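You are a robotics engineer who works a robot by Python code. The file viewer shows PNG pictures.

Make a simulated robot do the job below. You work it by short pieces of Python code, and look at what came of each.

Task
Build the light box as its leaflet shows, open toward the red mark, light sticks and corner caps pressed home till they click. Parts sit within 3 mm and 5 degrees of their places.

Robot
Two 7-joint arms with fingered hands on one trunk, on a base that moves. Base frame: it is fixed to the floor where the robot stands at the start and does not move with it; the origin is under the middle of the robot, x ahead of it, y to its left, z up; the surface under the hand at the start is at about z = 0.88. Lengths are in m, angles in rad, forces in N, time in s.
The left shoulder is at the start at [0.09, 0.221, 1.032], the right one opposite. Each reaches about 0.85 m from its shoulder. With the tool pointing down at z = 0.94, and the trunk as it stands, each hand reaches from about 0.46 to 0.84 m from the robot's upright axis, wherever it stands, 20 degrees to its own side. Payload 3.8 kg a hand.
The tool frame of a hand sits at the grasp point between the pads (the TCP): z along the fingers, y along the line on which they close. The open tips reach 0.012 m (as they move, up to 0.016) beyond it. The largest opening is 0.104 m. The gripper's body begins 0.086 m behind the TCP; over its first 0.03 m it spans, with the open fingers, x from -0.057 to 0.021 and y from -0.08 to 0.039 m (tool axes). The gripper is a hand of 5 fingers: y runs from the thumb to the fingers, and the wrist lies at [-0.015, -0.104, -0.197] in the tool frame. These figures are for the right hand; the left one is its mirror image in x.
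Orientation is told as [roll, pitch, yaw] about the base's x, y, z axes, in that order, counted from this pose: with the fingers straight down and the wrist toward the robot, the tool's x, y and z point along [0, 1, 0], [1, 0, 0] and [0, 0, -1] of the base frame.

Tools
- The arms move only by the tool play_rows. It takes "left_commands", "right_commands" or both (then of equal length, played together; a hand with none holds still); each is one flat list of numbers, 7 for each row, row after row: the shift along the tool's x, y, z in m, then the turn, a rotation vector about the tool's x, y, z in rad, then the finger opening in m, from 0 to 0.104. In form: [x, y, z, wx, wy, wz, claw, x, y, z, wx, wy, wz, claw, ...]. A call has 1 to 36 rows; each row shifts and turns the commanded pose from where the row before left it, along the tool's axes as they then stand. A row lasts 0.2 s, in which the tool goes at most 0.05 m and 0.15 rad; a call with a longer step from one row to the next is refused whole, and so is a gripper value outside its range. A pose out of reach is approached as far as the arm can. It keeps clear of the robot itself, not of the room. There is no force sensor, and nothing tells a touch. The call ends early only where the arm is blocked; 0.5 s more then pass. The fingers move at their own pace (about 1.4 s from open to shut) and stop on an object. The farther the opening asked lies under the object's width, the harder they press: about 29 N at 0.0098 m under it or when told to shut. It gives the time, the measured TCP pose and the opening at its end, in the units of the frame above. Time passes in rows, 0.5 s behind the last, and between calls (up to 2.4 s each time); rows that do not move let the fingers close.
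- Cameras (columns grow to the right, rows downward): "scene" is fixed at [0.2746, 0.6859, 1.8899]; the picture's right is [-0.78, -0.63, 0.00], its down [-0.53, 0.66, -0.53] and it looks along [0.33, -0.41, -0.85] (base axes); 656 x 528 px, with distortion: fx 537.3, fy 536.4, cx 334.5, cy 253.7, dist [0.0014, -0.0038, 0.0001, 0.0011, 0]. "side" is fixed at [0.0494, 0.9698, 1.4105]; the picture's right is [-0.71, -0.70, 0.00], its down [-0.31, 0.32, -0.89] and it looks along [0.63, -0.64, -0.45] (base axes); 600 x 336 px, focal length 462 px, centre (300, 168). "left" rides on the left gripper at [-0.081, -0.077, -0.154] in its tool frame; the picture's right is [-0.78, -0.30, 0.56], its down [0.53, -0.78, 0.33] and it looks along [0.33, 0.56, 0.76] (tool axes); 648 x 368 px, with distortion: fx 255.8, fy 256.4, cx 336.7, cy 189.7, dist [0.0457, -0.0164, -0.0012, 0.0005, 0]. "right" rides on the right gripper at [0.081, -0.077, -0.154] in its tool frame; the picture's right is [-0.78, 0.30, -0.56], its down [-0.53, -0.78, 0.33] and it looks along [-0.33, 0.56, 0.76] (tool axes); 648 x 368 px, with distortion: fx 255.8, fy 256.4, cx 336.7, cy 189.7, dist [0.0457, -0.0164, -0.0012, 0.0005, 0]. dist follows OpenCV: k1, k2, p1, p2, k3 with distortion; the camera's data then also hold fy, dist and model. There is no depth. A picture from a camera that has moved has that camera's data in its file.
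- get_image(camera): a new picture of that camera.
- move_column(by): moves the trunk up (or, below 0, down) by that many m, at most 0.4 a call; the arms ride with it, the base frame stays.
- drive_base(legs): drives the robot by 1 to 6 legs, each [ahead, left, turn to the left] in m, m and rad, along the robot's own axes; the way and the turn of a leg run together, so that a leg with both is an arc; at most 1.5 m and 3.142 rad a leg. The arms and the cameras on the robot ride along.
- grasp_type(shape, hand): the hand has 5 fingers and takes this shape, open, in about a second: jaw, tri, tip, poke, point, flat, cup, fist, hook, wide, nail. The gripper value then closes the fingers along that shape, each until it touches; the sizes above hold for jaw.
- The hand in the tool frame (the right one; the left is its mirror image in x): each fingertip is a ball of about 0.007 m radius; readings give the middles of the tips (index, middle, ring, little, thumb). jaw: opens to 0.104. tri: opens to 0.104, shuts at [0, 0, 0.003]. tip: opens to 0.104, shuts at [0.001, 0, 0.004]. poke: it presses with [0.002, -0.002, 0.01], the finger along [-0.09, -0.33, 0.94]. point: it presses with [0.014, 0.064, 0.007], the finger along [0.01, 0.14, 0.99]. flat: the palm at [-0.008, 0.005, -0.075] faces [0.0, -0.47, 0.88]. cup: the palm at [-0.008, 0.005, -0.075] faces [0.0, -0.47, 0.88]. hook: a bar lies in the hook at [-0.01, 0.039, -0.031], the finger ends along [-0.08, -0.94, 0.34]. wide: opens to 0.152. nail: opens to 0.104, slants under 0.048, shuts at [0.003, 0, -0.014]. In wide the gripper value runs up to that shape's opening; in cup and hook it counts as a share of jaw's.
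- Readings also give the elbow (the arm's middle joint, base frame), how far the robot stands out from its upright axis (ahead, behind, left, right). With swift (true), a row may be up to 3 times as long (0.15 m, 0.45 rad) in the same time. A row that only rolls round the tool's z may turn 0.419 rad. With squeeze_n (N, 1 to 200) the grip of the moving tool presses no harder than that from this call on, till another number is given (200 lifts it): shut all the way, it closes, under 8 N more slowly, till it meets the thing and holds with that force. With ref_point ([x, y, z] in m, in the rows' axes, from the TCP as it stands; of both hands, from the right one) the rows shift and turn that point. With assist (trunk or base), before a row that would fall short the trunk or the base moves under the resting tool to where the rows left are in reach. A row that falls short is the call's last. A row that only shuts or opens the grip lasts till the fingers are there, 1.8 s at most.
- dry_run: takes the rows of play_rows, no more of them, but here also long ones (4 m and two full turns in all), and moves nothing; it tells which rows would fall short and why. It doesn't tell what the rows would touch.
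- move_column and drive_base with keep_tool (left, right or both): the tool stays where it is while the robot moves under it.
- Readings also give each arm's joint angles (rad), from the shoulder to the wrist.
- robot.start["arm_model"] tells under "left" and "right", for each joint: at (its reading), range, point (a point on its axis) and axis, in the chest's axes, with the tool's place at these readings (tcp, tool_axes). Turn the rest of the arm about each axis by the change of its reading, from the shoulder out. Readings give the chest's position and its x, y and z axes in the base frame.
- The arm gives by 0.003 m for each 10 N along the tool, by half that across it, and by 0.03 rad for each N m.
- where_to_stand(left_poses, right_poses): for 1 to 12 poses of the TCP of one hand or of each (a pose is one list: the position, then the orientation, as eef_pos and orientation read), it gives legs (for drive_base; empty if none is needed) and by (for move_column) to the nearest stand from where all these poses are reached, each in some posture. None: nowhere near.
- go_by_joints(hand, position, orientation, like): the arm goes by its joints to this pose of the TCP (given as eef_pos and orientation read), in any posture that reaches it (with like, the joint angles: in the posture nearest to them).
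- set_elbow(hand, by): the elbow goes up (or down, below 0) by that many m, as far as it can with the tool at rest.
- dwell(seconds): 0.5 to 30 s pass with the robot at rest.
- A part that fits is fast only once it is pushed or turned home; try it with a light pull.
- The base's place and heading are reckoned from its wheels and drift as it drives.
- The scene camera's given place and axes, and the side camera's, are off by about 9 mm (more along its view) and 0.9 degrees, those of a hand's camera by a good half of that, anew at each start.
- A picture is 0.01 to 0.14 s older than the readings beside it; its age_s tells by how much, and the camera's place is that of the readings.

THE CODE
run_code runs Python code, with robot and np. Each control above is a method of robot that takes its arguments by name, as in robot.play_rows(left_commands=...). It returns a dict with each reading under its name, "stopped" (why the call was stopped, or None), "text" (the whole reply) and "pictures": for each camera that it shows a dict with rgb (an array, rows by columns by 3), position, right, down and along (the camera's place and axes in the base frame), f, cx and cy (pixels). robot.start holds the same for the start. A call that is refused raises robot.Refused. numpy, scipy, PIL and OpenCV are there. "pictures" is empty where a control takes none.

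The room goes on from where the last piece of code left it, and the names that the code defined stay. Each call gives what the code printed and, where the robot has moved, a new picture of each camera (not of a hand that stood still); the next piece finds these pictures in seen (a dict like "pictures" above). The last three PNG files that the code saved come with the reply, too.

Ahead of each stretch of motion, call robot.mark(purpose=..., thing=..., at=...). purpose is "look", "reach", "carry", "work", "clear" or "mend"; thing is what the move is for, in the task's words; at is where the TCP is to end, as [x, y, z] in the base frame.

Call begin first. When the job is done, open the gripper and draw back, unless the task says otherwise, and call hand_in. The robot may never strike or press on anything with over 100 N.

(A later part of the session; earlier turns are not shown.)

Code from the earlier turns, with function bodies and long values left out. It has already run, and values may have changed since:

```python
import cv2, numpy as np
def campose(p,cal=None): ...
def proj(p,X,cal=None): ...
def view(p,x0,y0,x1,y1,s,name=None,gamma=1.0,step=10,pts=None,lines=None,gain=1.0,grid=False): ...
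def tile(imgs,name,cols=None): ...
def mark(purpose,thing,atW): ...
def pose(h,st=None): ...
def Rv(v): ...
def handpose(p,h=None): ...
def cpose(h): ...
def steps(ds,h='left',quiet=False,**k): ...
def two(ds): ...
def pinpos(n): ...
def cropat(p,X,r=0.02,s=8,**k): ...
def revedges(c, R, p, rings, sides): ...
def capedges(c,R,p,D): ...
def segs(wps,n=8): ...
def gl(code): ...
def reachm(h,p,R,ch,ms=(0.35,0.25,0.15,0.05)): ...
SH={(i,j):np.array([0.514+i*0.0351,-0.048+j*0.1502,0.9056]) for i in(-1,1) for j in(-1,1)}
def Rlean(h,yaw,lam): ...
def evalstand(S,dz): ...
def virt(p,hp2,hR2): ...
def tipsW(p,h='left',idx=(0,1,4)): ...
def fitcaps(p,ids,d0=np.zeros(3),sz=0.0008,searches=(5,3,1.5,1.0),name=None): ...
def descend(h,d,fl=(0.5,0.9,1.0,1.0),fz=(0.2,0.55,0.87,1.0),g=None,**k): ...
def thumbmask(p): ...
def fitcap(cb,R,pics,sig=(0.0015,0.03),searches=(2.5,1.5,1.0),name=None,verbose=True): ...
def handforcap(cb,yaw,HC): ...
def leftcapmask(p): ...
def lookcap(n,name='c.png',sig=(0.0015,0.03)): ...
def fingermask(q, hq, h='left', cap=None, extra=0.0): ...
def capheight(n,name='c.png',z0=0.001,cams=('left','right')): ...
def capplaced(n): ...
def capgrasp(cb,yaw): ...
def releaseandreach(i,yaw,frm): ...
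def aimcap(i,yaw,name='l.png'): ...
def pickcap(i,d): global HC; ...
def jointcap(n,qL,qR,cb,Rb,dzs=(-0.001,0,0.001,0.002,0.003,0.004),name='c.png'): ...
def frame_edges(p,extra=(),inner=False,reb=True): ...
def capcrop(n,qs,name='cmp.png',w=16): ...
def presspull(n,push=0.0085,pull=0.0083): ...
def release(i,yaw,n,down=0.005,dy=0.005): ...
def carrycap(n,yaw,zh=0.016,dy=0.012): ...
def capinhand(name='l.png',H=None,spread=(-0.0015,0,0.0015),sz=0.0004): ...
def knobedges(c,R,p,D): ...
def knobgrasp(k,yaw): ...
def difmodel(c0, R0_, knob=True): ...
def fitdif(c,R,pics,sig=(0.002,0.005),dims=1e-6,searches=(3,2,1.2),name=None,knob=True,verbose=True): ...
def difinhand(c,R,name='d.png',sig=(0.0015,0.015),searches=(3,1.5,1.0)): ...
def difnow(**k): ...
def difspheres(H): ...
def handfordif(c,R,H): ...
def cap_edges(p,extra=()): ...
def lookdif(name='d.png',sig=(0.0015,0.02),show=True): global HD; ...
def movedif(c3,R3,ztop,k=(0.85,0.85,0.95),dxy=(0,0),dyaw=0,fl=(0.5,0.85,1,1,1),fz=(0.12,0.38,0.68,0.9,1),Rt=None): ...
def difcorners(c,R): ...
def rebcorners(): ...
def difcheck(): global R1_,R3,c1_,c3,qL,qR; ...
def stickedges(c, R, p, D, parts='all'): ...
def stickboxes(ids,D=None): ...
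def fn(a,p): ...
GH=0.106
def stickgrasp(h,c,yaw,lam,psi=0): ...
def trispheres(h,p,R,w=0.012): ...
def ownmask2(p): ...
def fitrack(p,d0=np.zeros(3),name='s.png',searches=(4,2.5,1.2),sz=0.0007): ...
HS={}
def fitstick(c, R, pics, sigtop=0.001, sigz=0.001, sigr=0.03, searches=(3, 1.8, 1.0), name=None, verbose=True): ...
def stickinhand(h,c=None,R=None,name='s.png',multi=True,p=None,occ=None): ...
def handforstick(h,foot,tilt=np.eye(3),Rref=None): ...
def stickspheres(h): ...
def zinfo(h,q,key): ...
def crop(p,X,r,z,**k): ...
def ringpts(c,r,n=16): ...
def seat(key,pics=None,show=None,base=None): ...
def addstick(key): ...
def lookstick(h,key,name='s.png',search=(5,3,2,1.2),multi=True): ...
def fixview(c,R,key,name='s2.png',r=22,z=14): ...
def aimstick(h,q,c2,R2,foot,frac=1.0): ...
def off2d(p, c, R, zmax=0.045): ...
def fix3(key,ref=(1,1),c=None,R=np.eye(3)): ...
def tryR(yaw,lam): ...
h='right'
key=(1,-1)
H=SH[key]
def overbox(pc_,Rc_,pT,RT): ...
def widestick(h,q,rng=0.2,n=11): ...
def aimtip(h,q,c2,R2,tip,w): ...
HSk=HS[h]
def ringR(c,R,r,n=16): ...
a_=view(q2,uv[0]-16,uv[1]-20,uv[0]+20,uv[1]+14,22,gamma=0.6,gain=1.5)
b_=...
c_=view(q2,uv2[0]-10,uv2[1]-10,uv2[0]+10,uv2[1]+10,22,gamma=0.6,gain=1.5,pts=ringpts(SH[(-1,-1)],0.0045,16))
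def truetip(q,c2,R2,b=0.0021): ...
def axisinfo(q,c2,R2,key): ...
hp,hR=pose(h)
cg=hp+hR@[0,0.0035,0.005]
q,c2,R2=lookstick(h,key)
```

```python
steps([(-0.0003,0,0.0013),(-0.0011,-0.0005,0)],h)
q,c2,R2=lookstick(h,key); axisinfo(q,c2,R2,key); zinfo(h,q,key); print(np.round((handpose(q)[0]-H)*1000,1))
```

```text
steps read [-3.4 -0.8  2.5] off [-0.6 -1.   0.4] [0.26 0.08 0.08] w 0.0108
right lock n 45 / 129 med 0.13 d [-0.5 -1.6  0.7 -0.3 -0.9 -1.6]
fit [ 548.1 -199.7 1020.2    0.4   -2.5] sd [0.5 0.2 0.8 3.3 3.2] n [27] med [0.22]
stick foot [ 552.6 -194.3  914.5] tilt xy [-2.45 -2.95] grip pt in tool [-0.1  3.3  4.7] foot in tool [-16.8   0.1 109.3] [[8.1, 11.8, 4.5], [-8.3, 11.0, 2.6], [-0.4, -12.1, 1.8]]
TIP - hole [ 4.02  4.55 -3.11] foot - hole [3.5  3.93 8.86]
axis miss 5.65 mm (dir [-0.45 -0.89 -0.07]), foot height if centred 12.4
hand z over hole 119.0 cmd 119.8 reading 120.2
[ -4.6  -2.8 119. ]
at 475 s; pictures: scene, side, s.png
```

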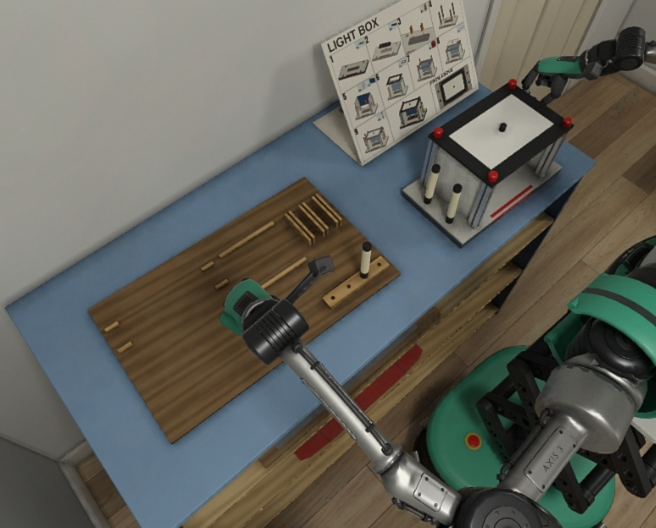

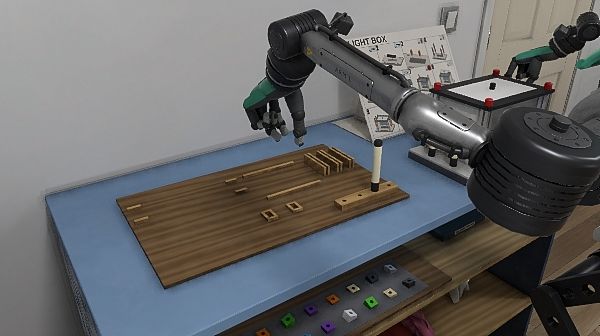

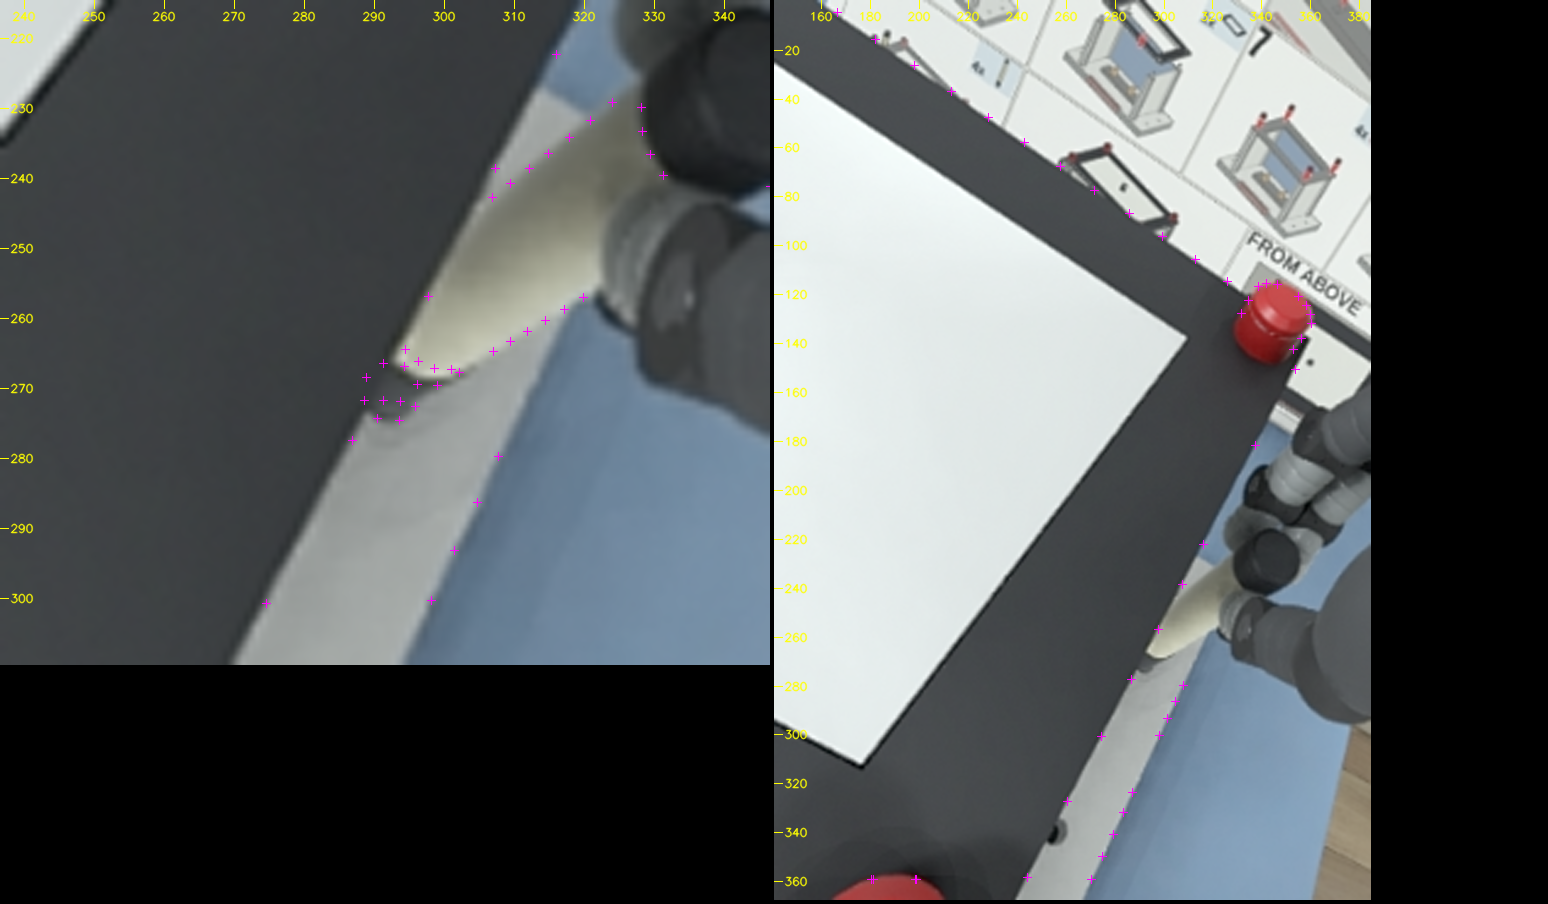

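```python
steps([(-0.0004,-0.0012,0.0008),(-0.0012,-0.0022,0),(-0.0008,-0.0013,0)],h)
q,c2,R2=lookstick(h,key); axisinfo(q,c2,R2,key); zinfo(h,q,key); print(np.round((handpose(q)[0]-H)*1000,1))
def zoomfoot(q,c2,R2,key,name='z1.png'):
    H=SH[key]; uv=proj(q,np.array([H]))[0]
    a_=view(q,uv[0]-16,uv[1]-20,uv[0]+20,uv[1]+14,22,gamma=0.6,gain=1.5)
    b_=view(q,uv[0]-16,uv[1]-20,uv[0]+20,uv[1]+14,22,gamma=0.6,gain=1.5,pts=ringpts(H,0.0045,24)+ringR(c2,R2,0.0085,24)+ringR(c2-0.012*R2[:,2],R2,0.0035,8))
    tile([a_,b_],name)
zoomfoot(q,c2,R2,key)
```

```text
steps read [-2.4 -3.8  0.4] off [-0.7 -0.1 -0. ] [ 0.27 -0.03  0.08] w 0.0108
right lock n 54 / 137 med 0.11 d [-0.6  0.  -0.6 -0.6 -1.  -2.5]
fit [ 545.8 -203.5 1021.1    0.1    0.7] sd [0.5 0.2 0.8 2.3 2.7] n [41] med [0.14]
stick foot [ 547.9 -197.3  915.3] tilt xy [-1.12 -3.38] grip pt in tool [-0.2  3.6  5.5] foot in tool [-15.8  -1.9 110.2] [[8.1, 11.8, 4.5], [-8.3, 11.0, 2.6], [-0.4, -12.1, 1.8]]
TIP - hole [-0.97  1.61 -2.24] foot - hole [-1.2   0.9   9.74]
axis miss 0.88 mm (dir [-0.44 -0.9  -0.06]), foot height if centred 5.8
hand z over hole 120.7 cmd 120.6 reading 120.6
[ -7.2  -6.7 120.7]
at 476 s; pictures: scene, right, side, s.png, z1.png
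```

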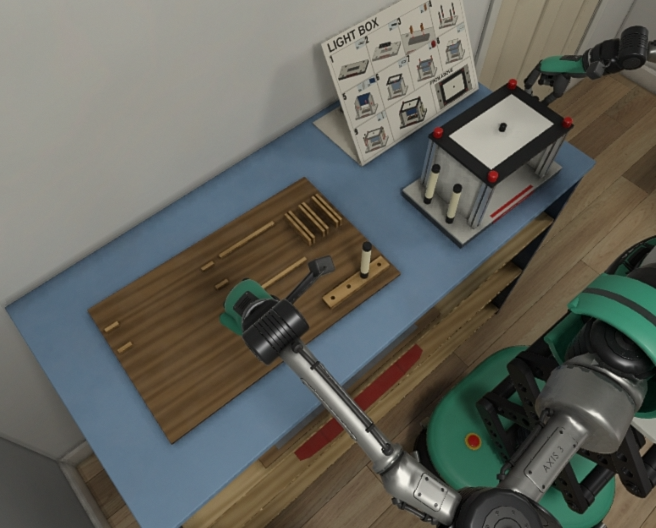

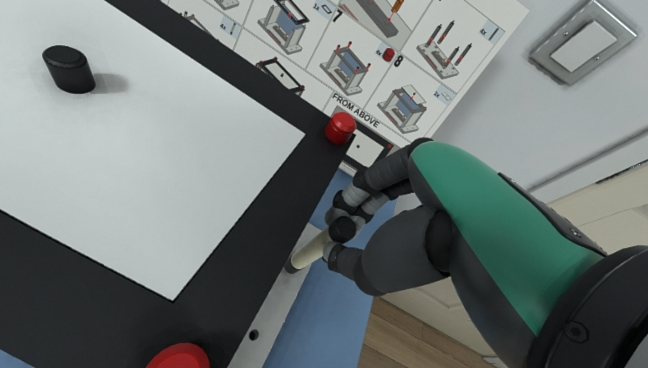

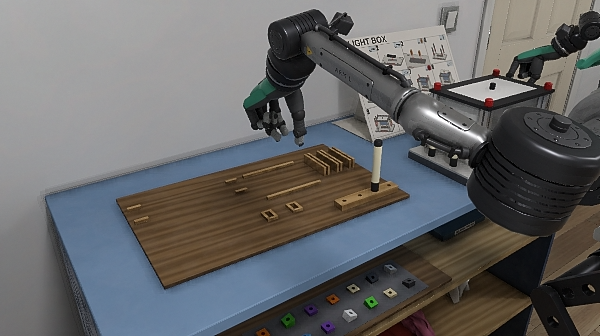

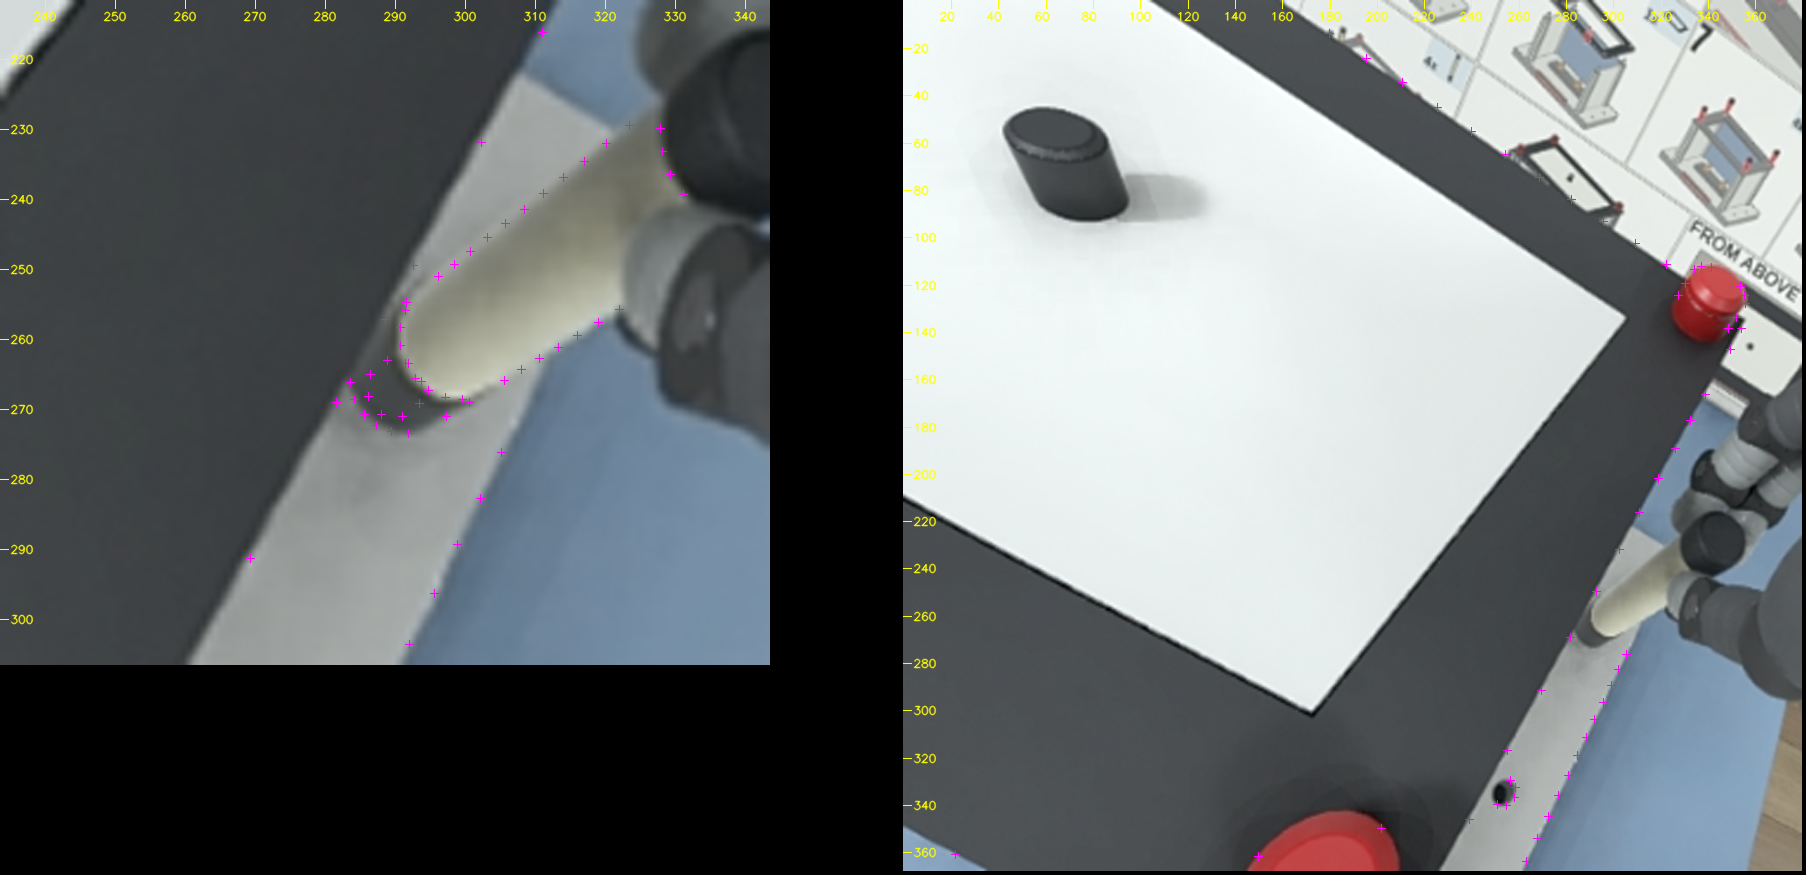

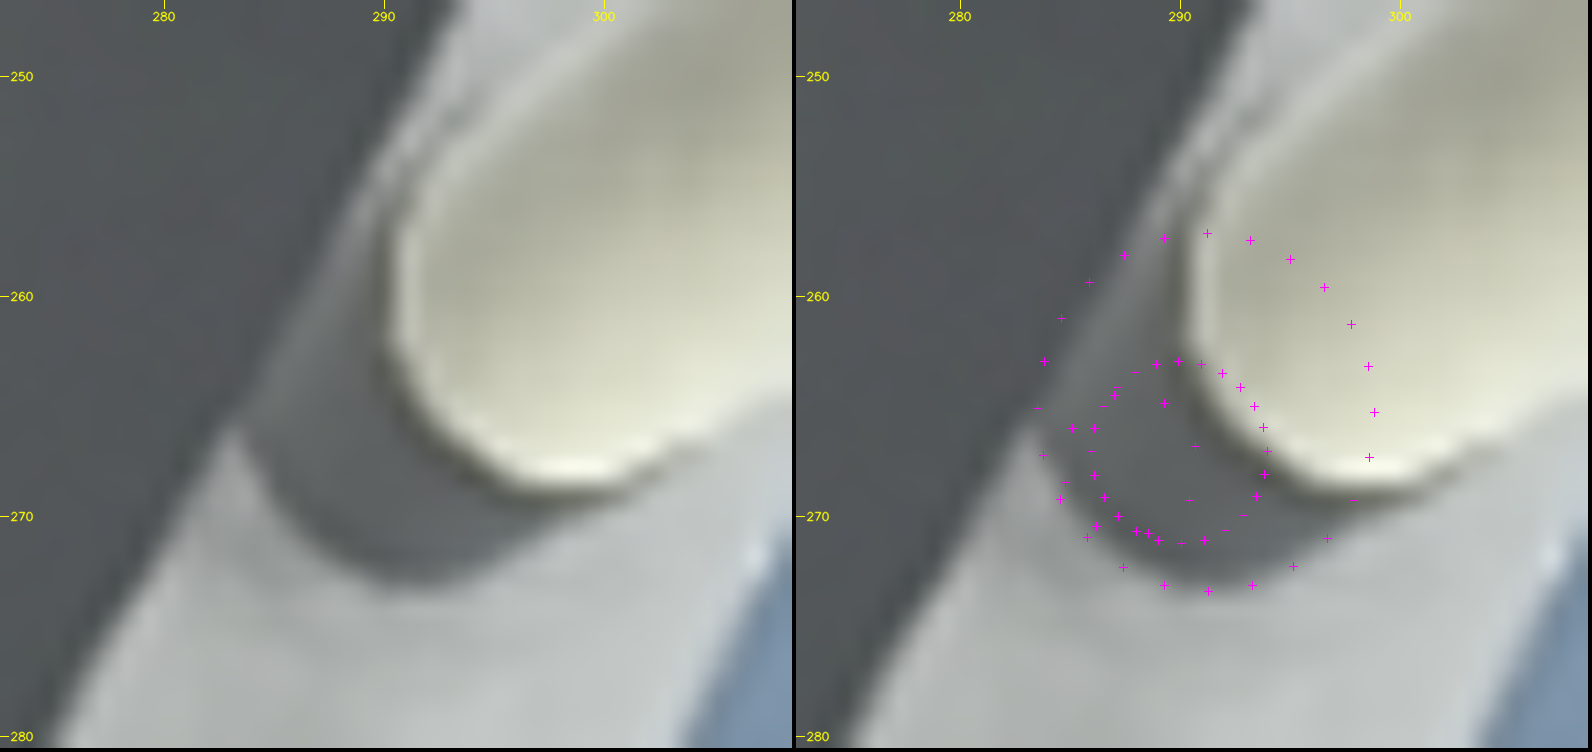

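```python
def tipest(q,c2,R2,key,L=0.1075):
    # slide the fit along the viewing ray until the foot lies L from the TCP (known from the grasp)
    hp,hR=handpose(q); ray=campose(q)[1]-c2; ray/=np.linalg.norm(ray); z=R2[:,2]
    b=((hp-c2)@z-L)/(ray@z); f=c2+b*ray; t=f-z*0.0105
    print('bias %.1f foot'%(b*1000),np.round((f-SH[key])*1000,1),'tip',np.round((t-SH[key])*1000,1),'tilt',np.round(np.degrees(z[:2]),1),'hand',np.round((hp-SH[key])*1000,1),'off',np.round((hp-cpose(h)[0])*1000,1)); return t-SH[key]
tipest(q,c2,R2,key)
steps([(0.0008,-0.001,-0.0008),(0.0005,-0.0006,-0.0010)],h)
q,c2,R2=lookstick(h,key); axisinfo(q,c2,R2,key); tipest(q,c2,R2,key); zoomfoot(q,c2,R2,key)
```

```text
bias 4.1 foot [-2.7  1.4 13.5] tip [-2.5  2.   3.1] tilt [-1.1 -3.4] hand [ -7.2  -6.7 120.7] off [-1.2 -0.6  0. ]
steps read [ 1.8 -0.5 -1.8] off [-0.2  1.  -0. ] [0.26 0.08 0.08] w 0.0108
right lock n 55 / 142 med 0.12 d [-0.6  0.3 -0.3 -1.8 -1.  -2.2]
fit [ 548.2 -205.1 1018.6   -1.2    2.1] sd [0.5 0.2 0.8 2.1 2.6] n [42] med [0.15]
stick foot [ 549.9 -198.8  912.8] tilt xy [-0.93 -3.37] grip pt in tool [-0.4  4.   6.2] foot in tool [-16.1  -1.8 110.8] [[8.1, 11.8, 4.5], [-8.3, 11.0, 2.6], [-0.4, -12.1, 1.8]]
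TIP - hole [ 0.98  0.06 -4.77] foot - hole [ 0.79 -0.64  7.21]
axis miss 0.20 mm (dir [-0.44 -0.9  -0.06]), foot height if centred 9.4
bias 4.8 foot [-0.9 -0.1 11.6] tip [-0.7  0.5  1.2] tilt [-0.9 -3.4] hand [ -5.2  -8.2 118.8] off [-0.6 -0.5 -0. ]
at 477 s; pictures: scene, side, s.png, z1.png
```

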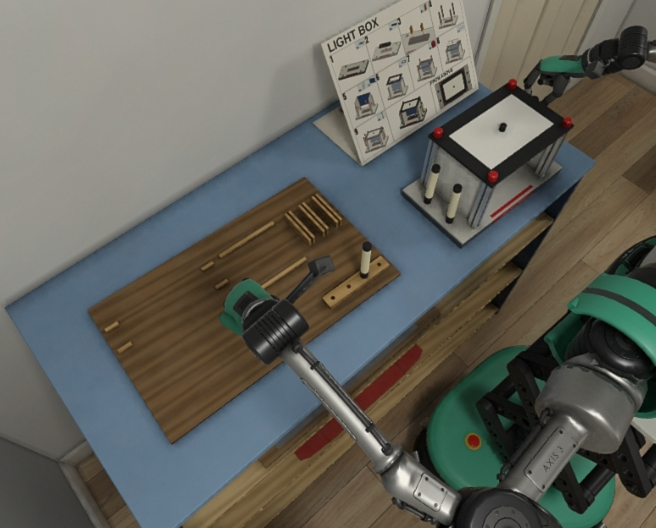

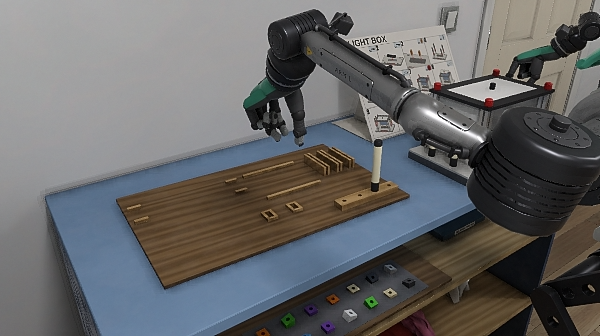

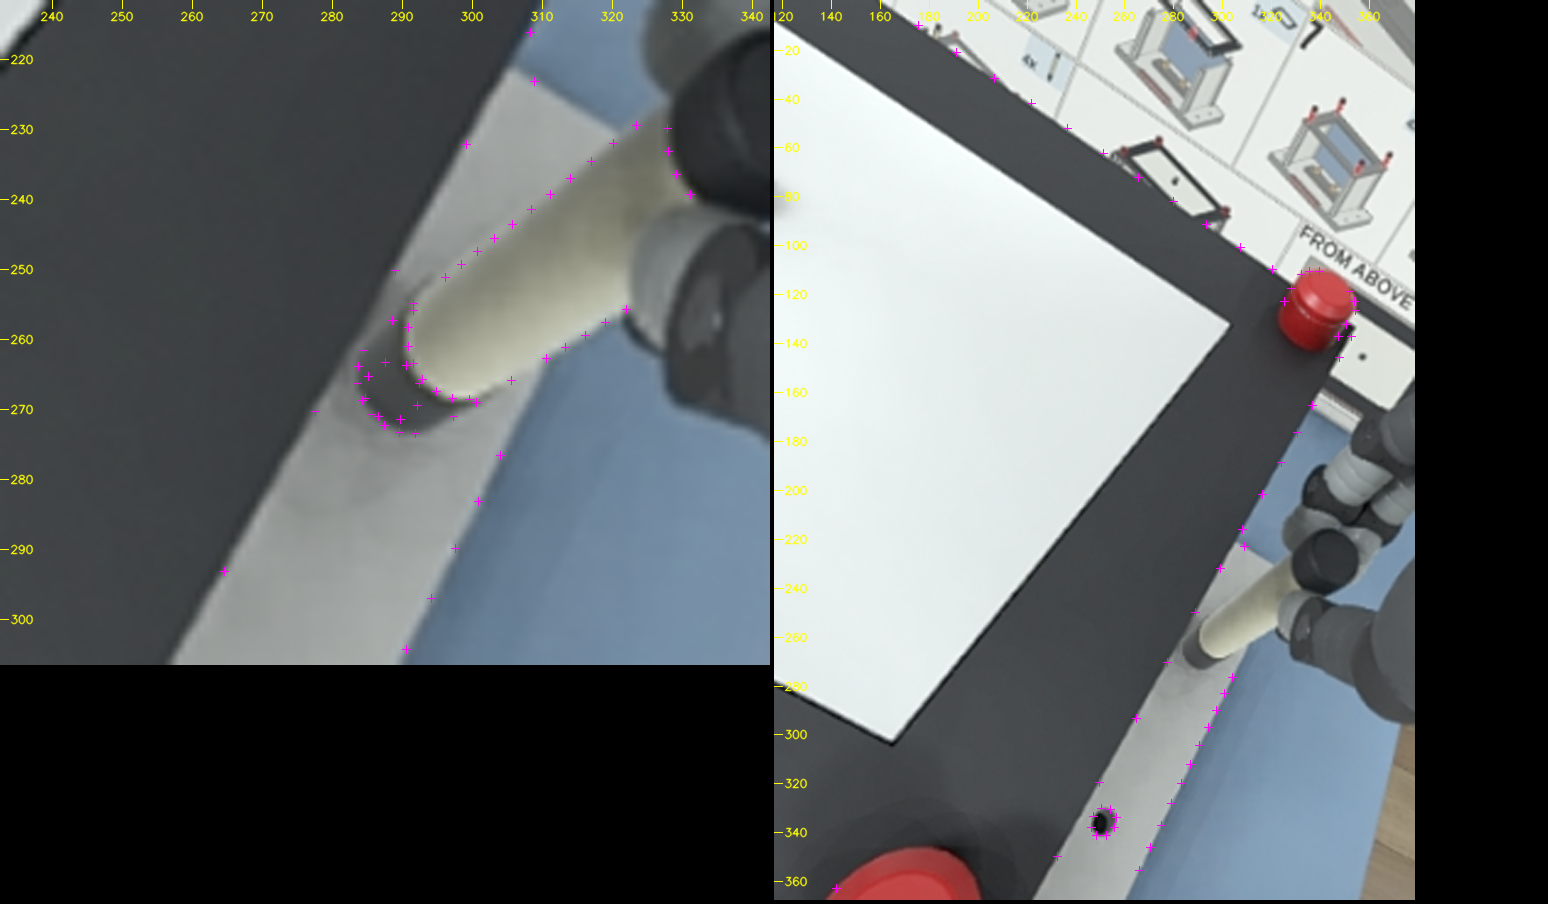

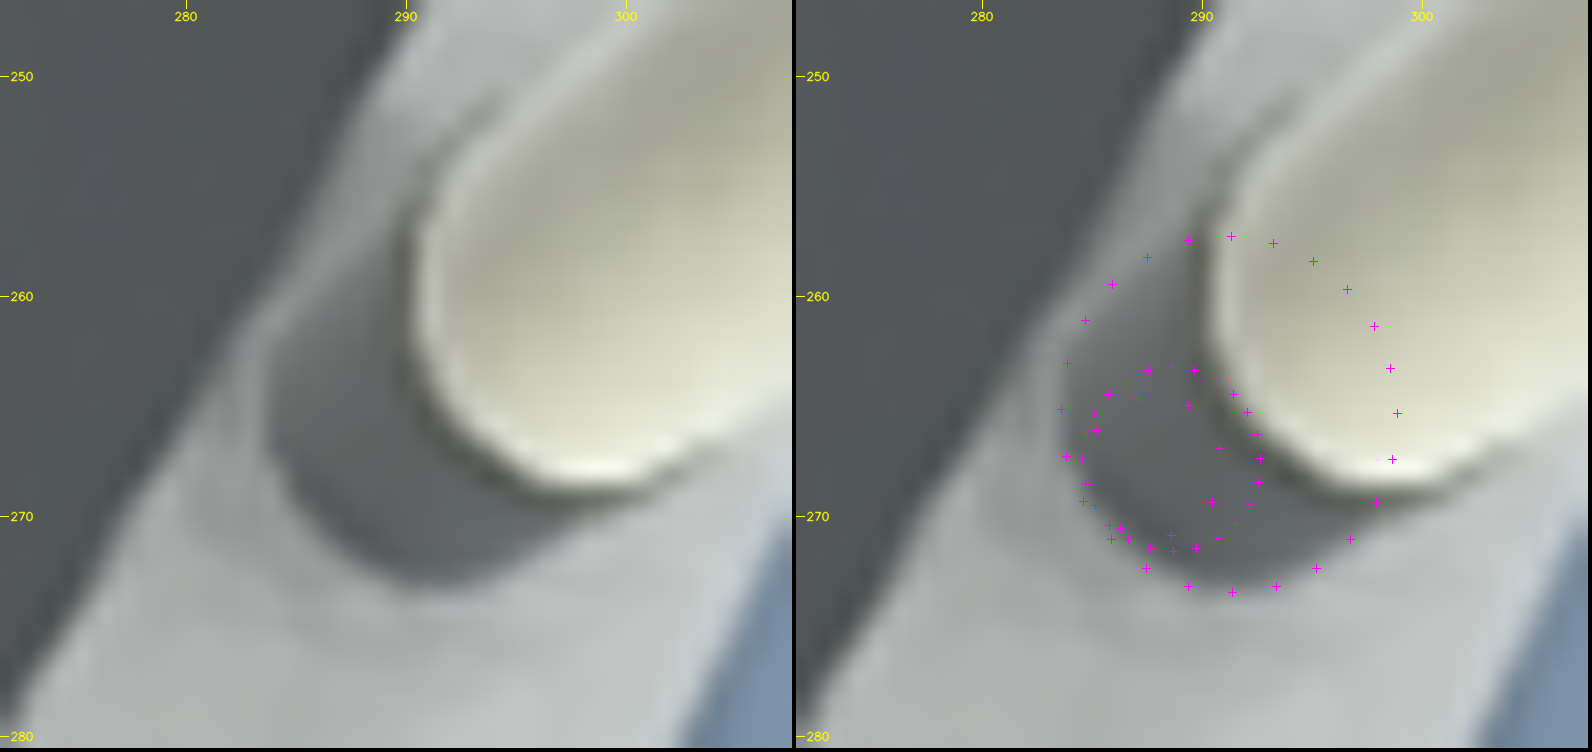

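```python
mark('work','light stick 4',H+[-0.004,-0.008,0.114])
steps([(0.0005,-0.0002,-0.001),(0.0001,0,-0.002),(0,0.0002,-0.002)],h)
q,c2,R2=lookstick(h,key); axisinfo(q,c2,R2,key); tipest(q,c2,R2,key); zoomfoot(q,c2,R2,key)
```

```text
steps read [ 0.9 -0.3 -4.5] off [0.1 0.7 0.5] [ 0.27 -0.03  0.08] w 0.0107
right lock n 55 / 141 med 0.07 d [-1.2 -0.4 -0.1  0.6 -0.7 -3.1]
fit [ 548.3 -205.7 1014.2   -1.6   -0.1] sd [0.5 0.2 0.8 2.3 2.6] n [43] med [0.17]
stick foot [ 550.5 -199.2  908.4] tilt xy [-1.16 -3.51] grip pt in tool [-0.6  3.8  6. ] foot in tool [-16.1  -1.8 110.7] [[8.1, 11.8, 4.5], [-8.3, 11.0, 2.6], [-0.4, -12.1, 1.8]]
TIP - hole [ 1.6  -0.28 -9.19] foot - hole [ 1.36 -1.02  2.78]
axis miss -0.13 mm (dir [-0.44 -0.89 -0.06]), foot height if centred 6.9
bias 4.7 foot [-0.3 -0.5  7.1] tip [-0.1  0.1 -3.3] tilt [-1.2 -3.5] hand [ -4.9  -8.5 114.3] off [-0.9 -0.9  0.4]
at 478 s; pictures: scene, right, side, s.png, z1.png
```

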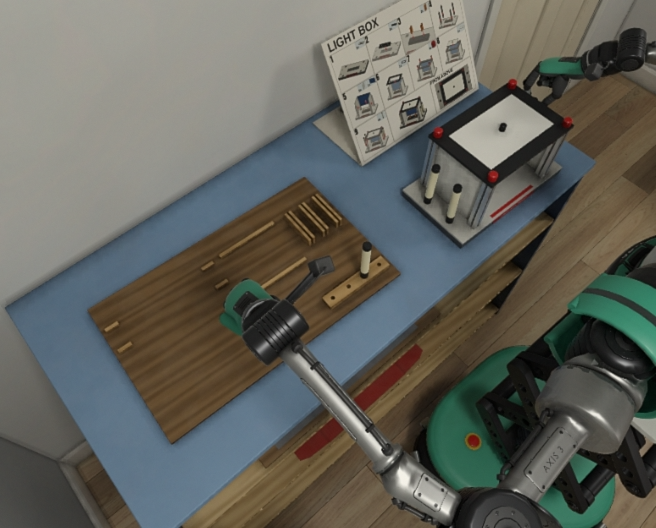

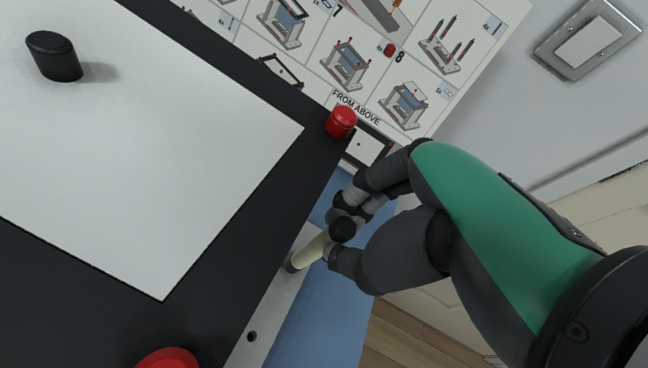

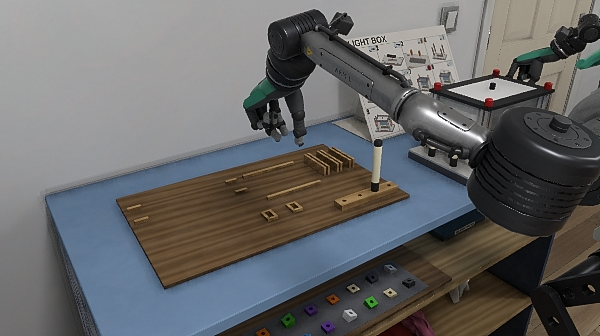

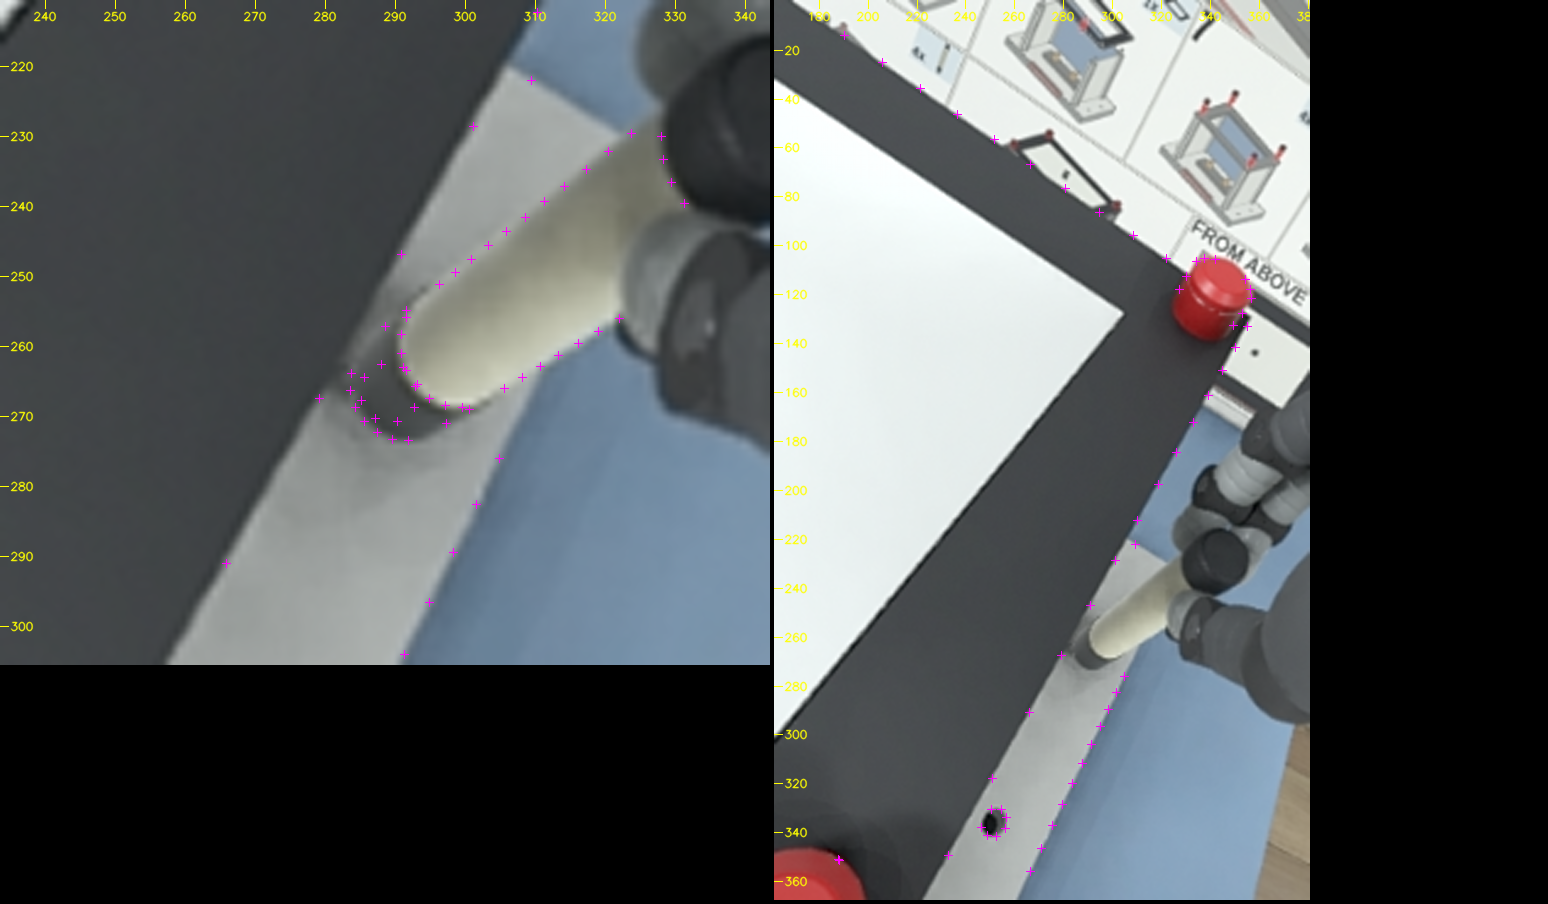

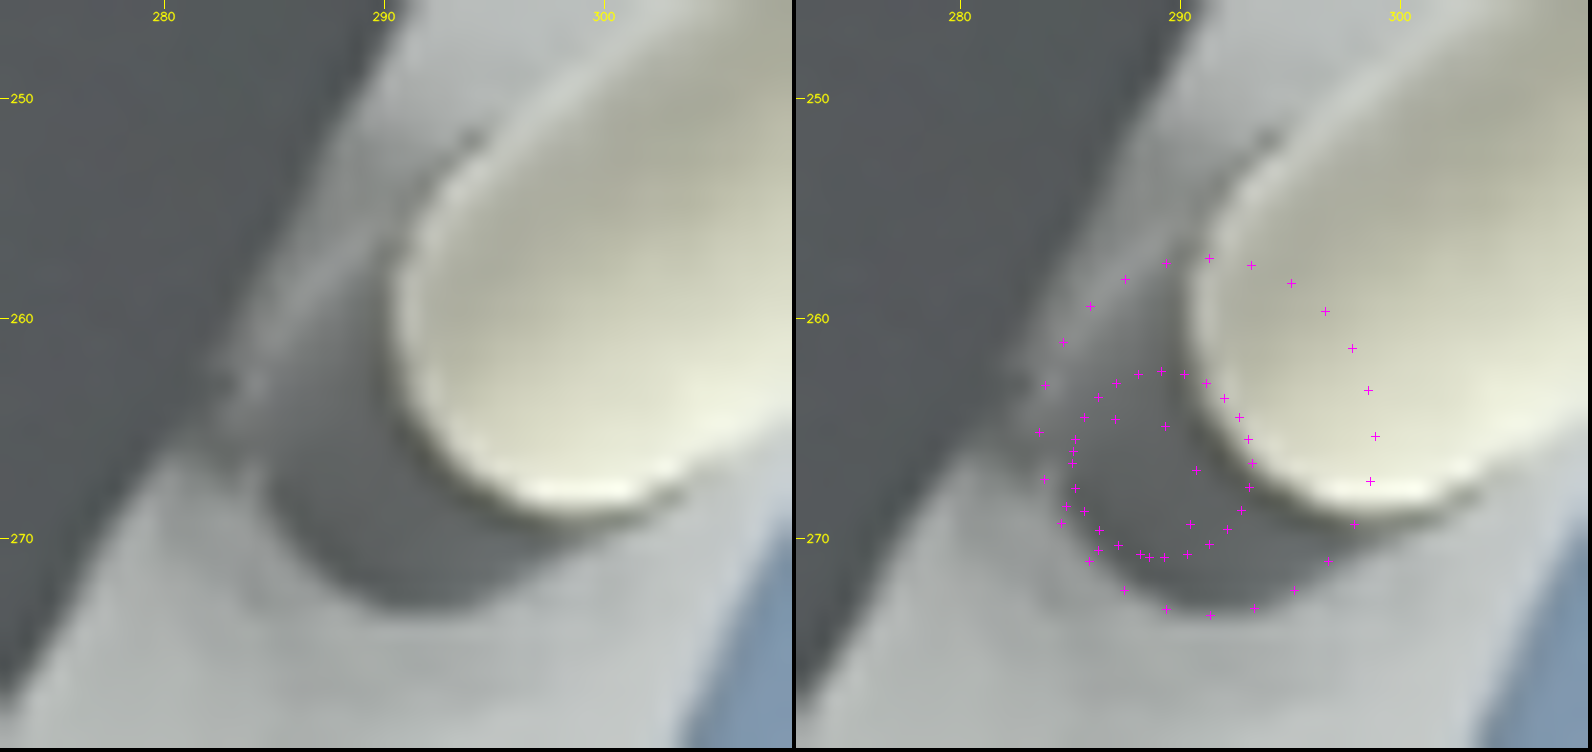

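```python
mark('work','light stick 4',H+[-0.002,-0.002,0.107])
steps([(0.0008,0.0025,-0.0005),(0.0008,0.0025,-0.001),(0.0004,0.0017,-0.001)],h)
steps([(0,0,0),(0,0,0),(0,0,-0.0022),(0,0,-0.0028),(0,0,-0.0027),(0,0,-0.0022),(0,0,0)],h,squeeze_n=24)
hp,hR=pose(h); cg=hp+hR@[0,0.0035,0.005]; HS[h]=((cg-[0,0,GH]-hp)@hR,hR.T)
q,c2,R2=lookstick(h,key); axisinfo(q,c2,R2,key); tipest(q,c2,R2,key); zoomfoot(q,c2,R2,key)
```

```text
steps read [ 2.7  5.5 -2. ] off [ 0.8 -0.5  1. ] [0.19 0.13 0.02] w 0.0112
steps read [-0.   0.1 -7.2] off [ 0.8 -0.4  3.7] [ 0.21 -0.5   0.19] w 0.0094
right lock n 34 / 130 med 0.12 d [-0.3 -1.4 -0.5 -0.8 -0.3 -1.8]
fit [ 552.3 -199.3 1006.5   -0.1    0.9] sd [0.5 0.2 0.8 3.8 3.5] n [20] med [0.13]
stick foot [ 550.5 -198.9  900.5] tilt xy [ 0.96 -0.23] grip pt in tool [-0.4  4.6  4.6] foot in tool [-21.1  -6.4 107.9] [[8.1, 11.9, 4.9], [-10.0, 10.2, 3.0], [-0.3, -10.5, 1.6]]
TIP - hole [  1.23  -0.62 -17.11] foot - hole [ 1.43 -0.66 -5.11]
axis miss -0.11 mm (dir [-0.35 -0.94  0.  ]), foot height if centred -1.2
bias 2.8 foot [ 0.5 -0.3 -2.6] tip [  0.3  -0.3 -13.1] tilt [ 1.  -0.2] hand [ -1.6  -2.2 105. ] off [ 0.4 -1.2  3.5]
at 481 s; pictures: scene, right, side, s.png, z1.png
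```

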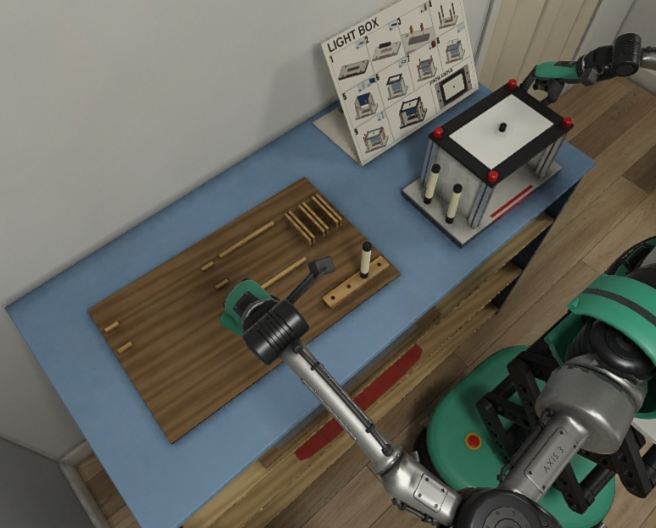

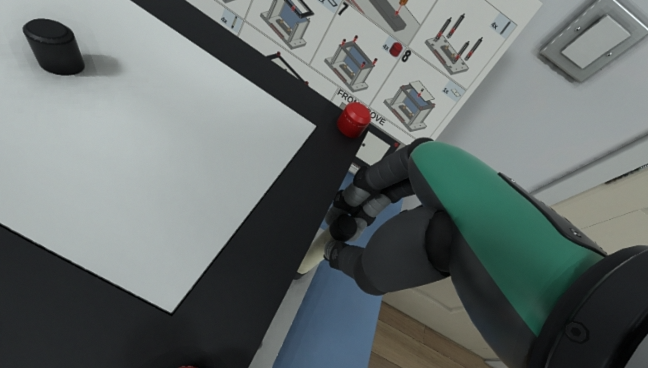

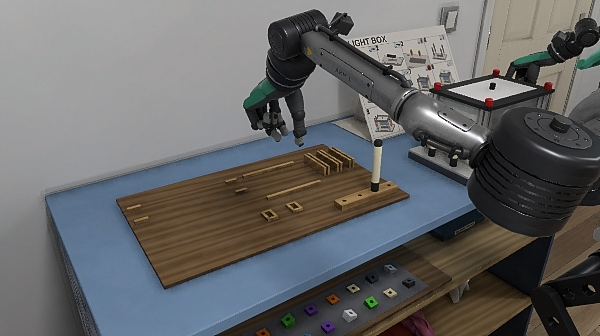

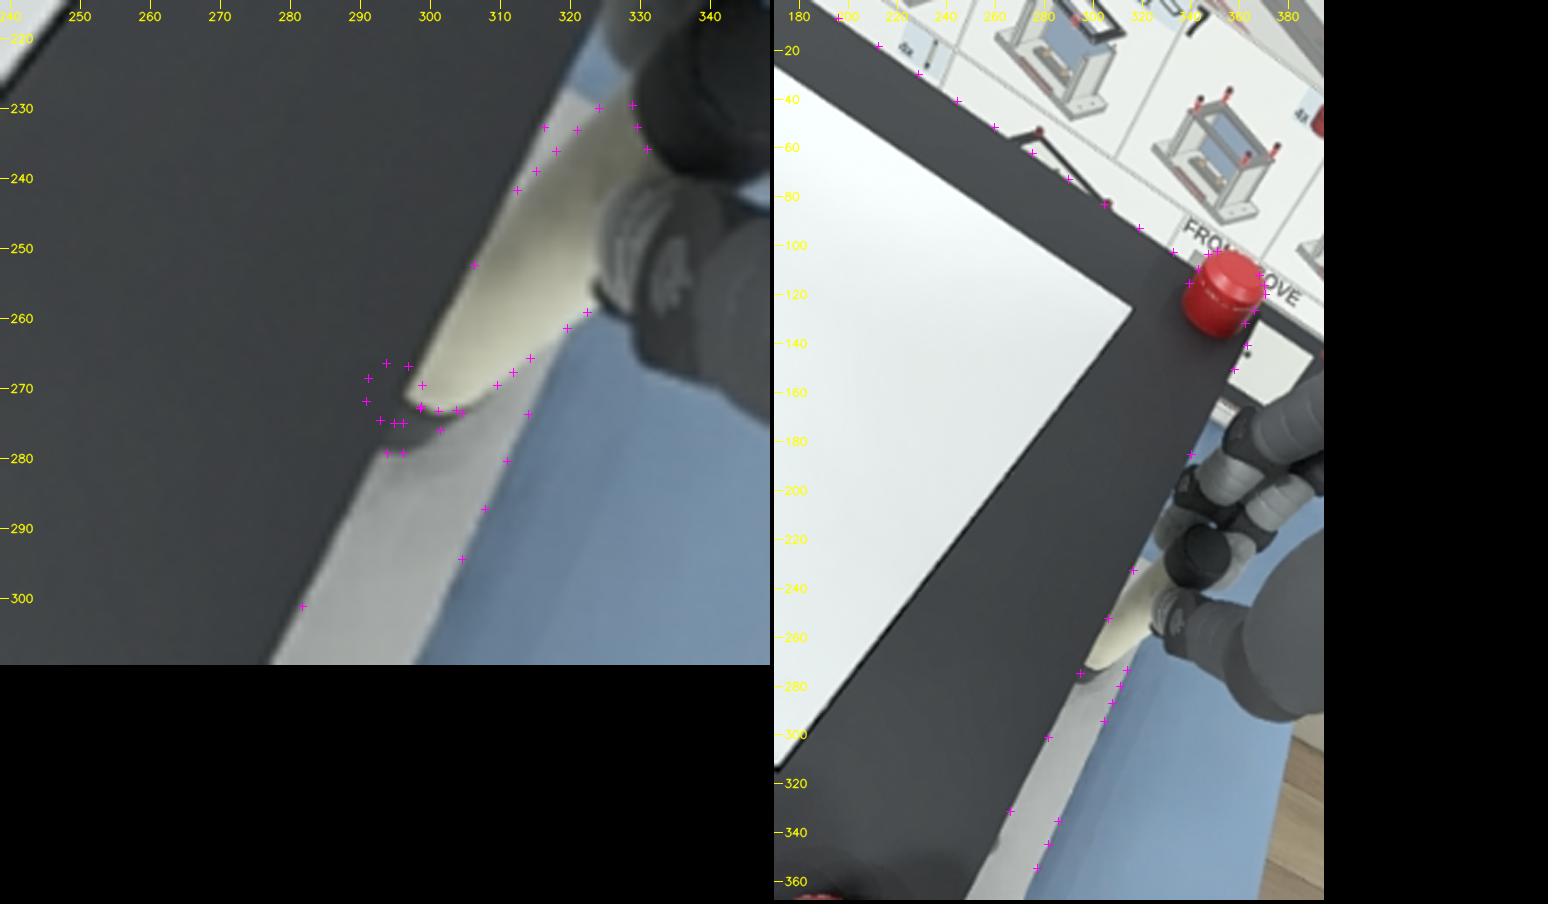

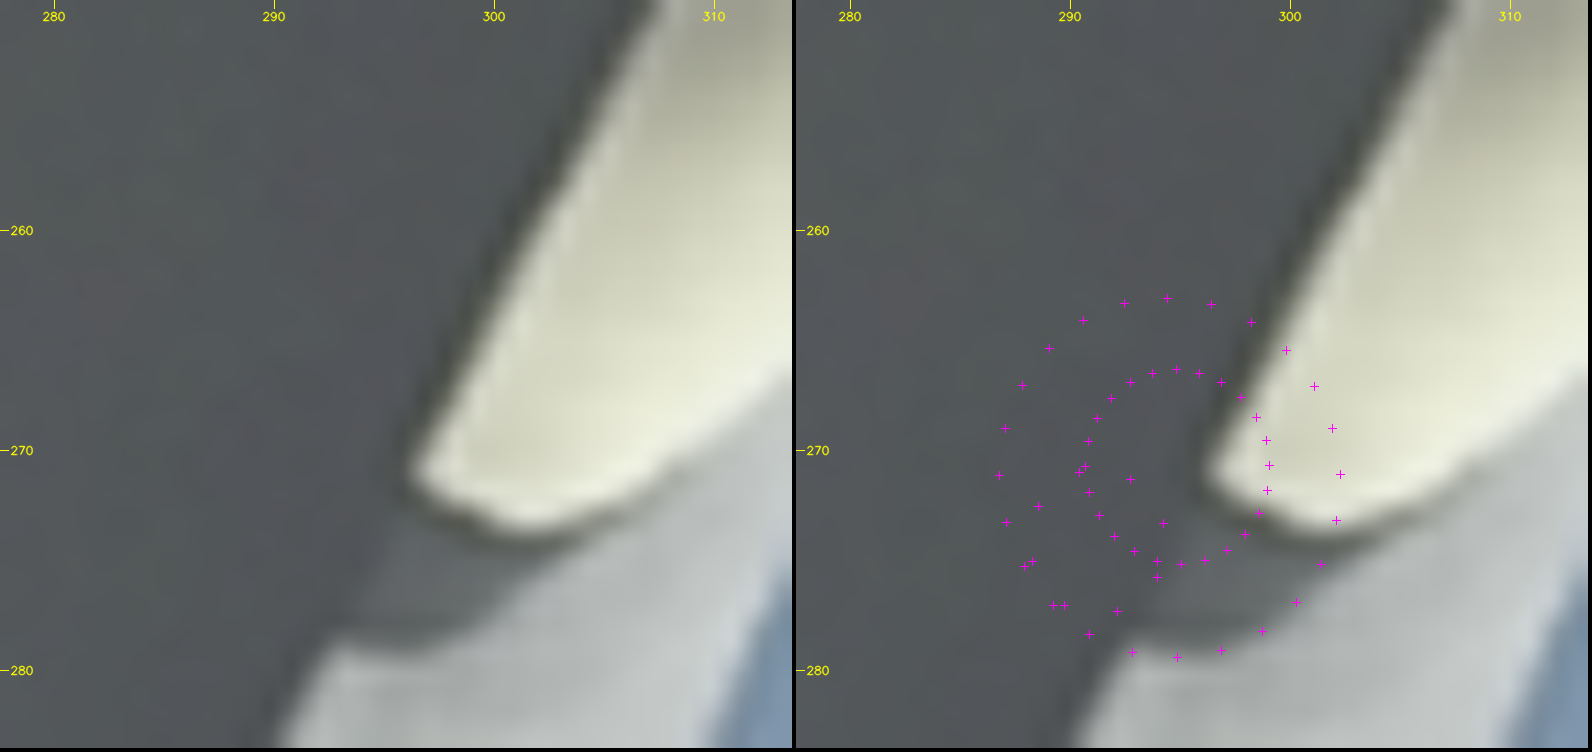

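```python
mark('work','light stick 4',H+[-0.002,-0.002,0.109])
steps([(-0.0005,0,0.004),(-0.0003,0,0.003),(0,0,0.0015),(0,0,0)],h)
q,c2,R2=lookstick(h,key); axisinfo(q,c2,R2,key); tipest(q,c2,R2,key)
```

```text
steps read [-1.2 -0.9  0.1] off [ 0.4 -1.3 -4.7] [-0.04  0.16  0.06] w 0.0089
right lock n 35 / 129 med 0.11 d [-0.5 -0.6 -1.  -1.8  0.3 -3. ]
fit [ 550.5 -199.8 1006.9   -0.5   -0.1] sd [0.5 0.2 0.8 3.3 3.3] n [23] med [0.11]
stick foot [ 550.8 -199.1  900.9] tilt xy [-0.12 -0.4 ] grip pt in tool [-0.3  4.   4.8] foot in tool [-20.8  -3.7 108.5] [[8.1, 11.9, 4.9], [-9.9, 10.3, 3.8], [0.9, -10.6, 1.6]]
TIP - hole [  1.7   -0.78 -16.67] foot - hole [ 1.67 -0.87 -4.67]
axis miss -0.21 mm (dir [-0.37 -0.93 -0.01]), foot height if centred -0.0
bias 3.2 foot [ 0.6 -0.4 -1.7] tip [  0.6  -0.4 -12.2] tilt [-0.1 -0.4] hand [ -2.8  -2.8 105.7] off [ 0.1 -1.8 -4.2]
at 482 s; pictures: scene, side, s.png
```

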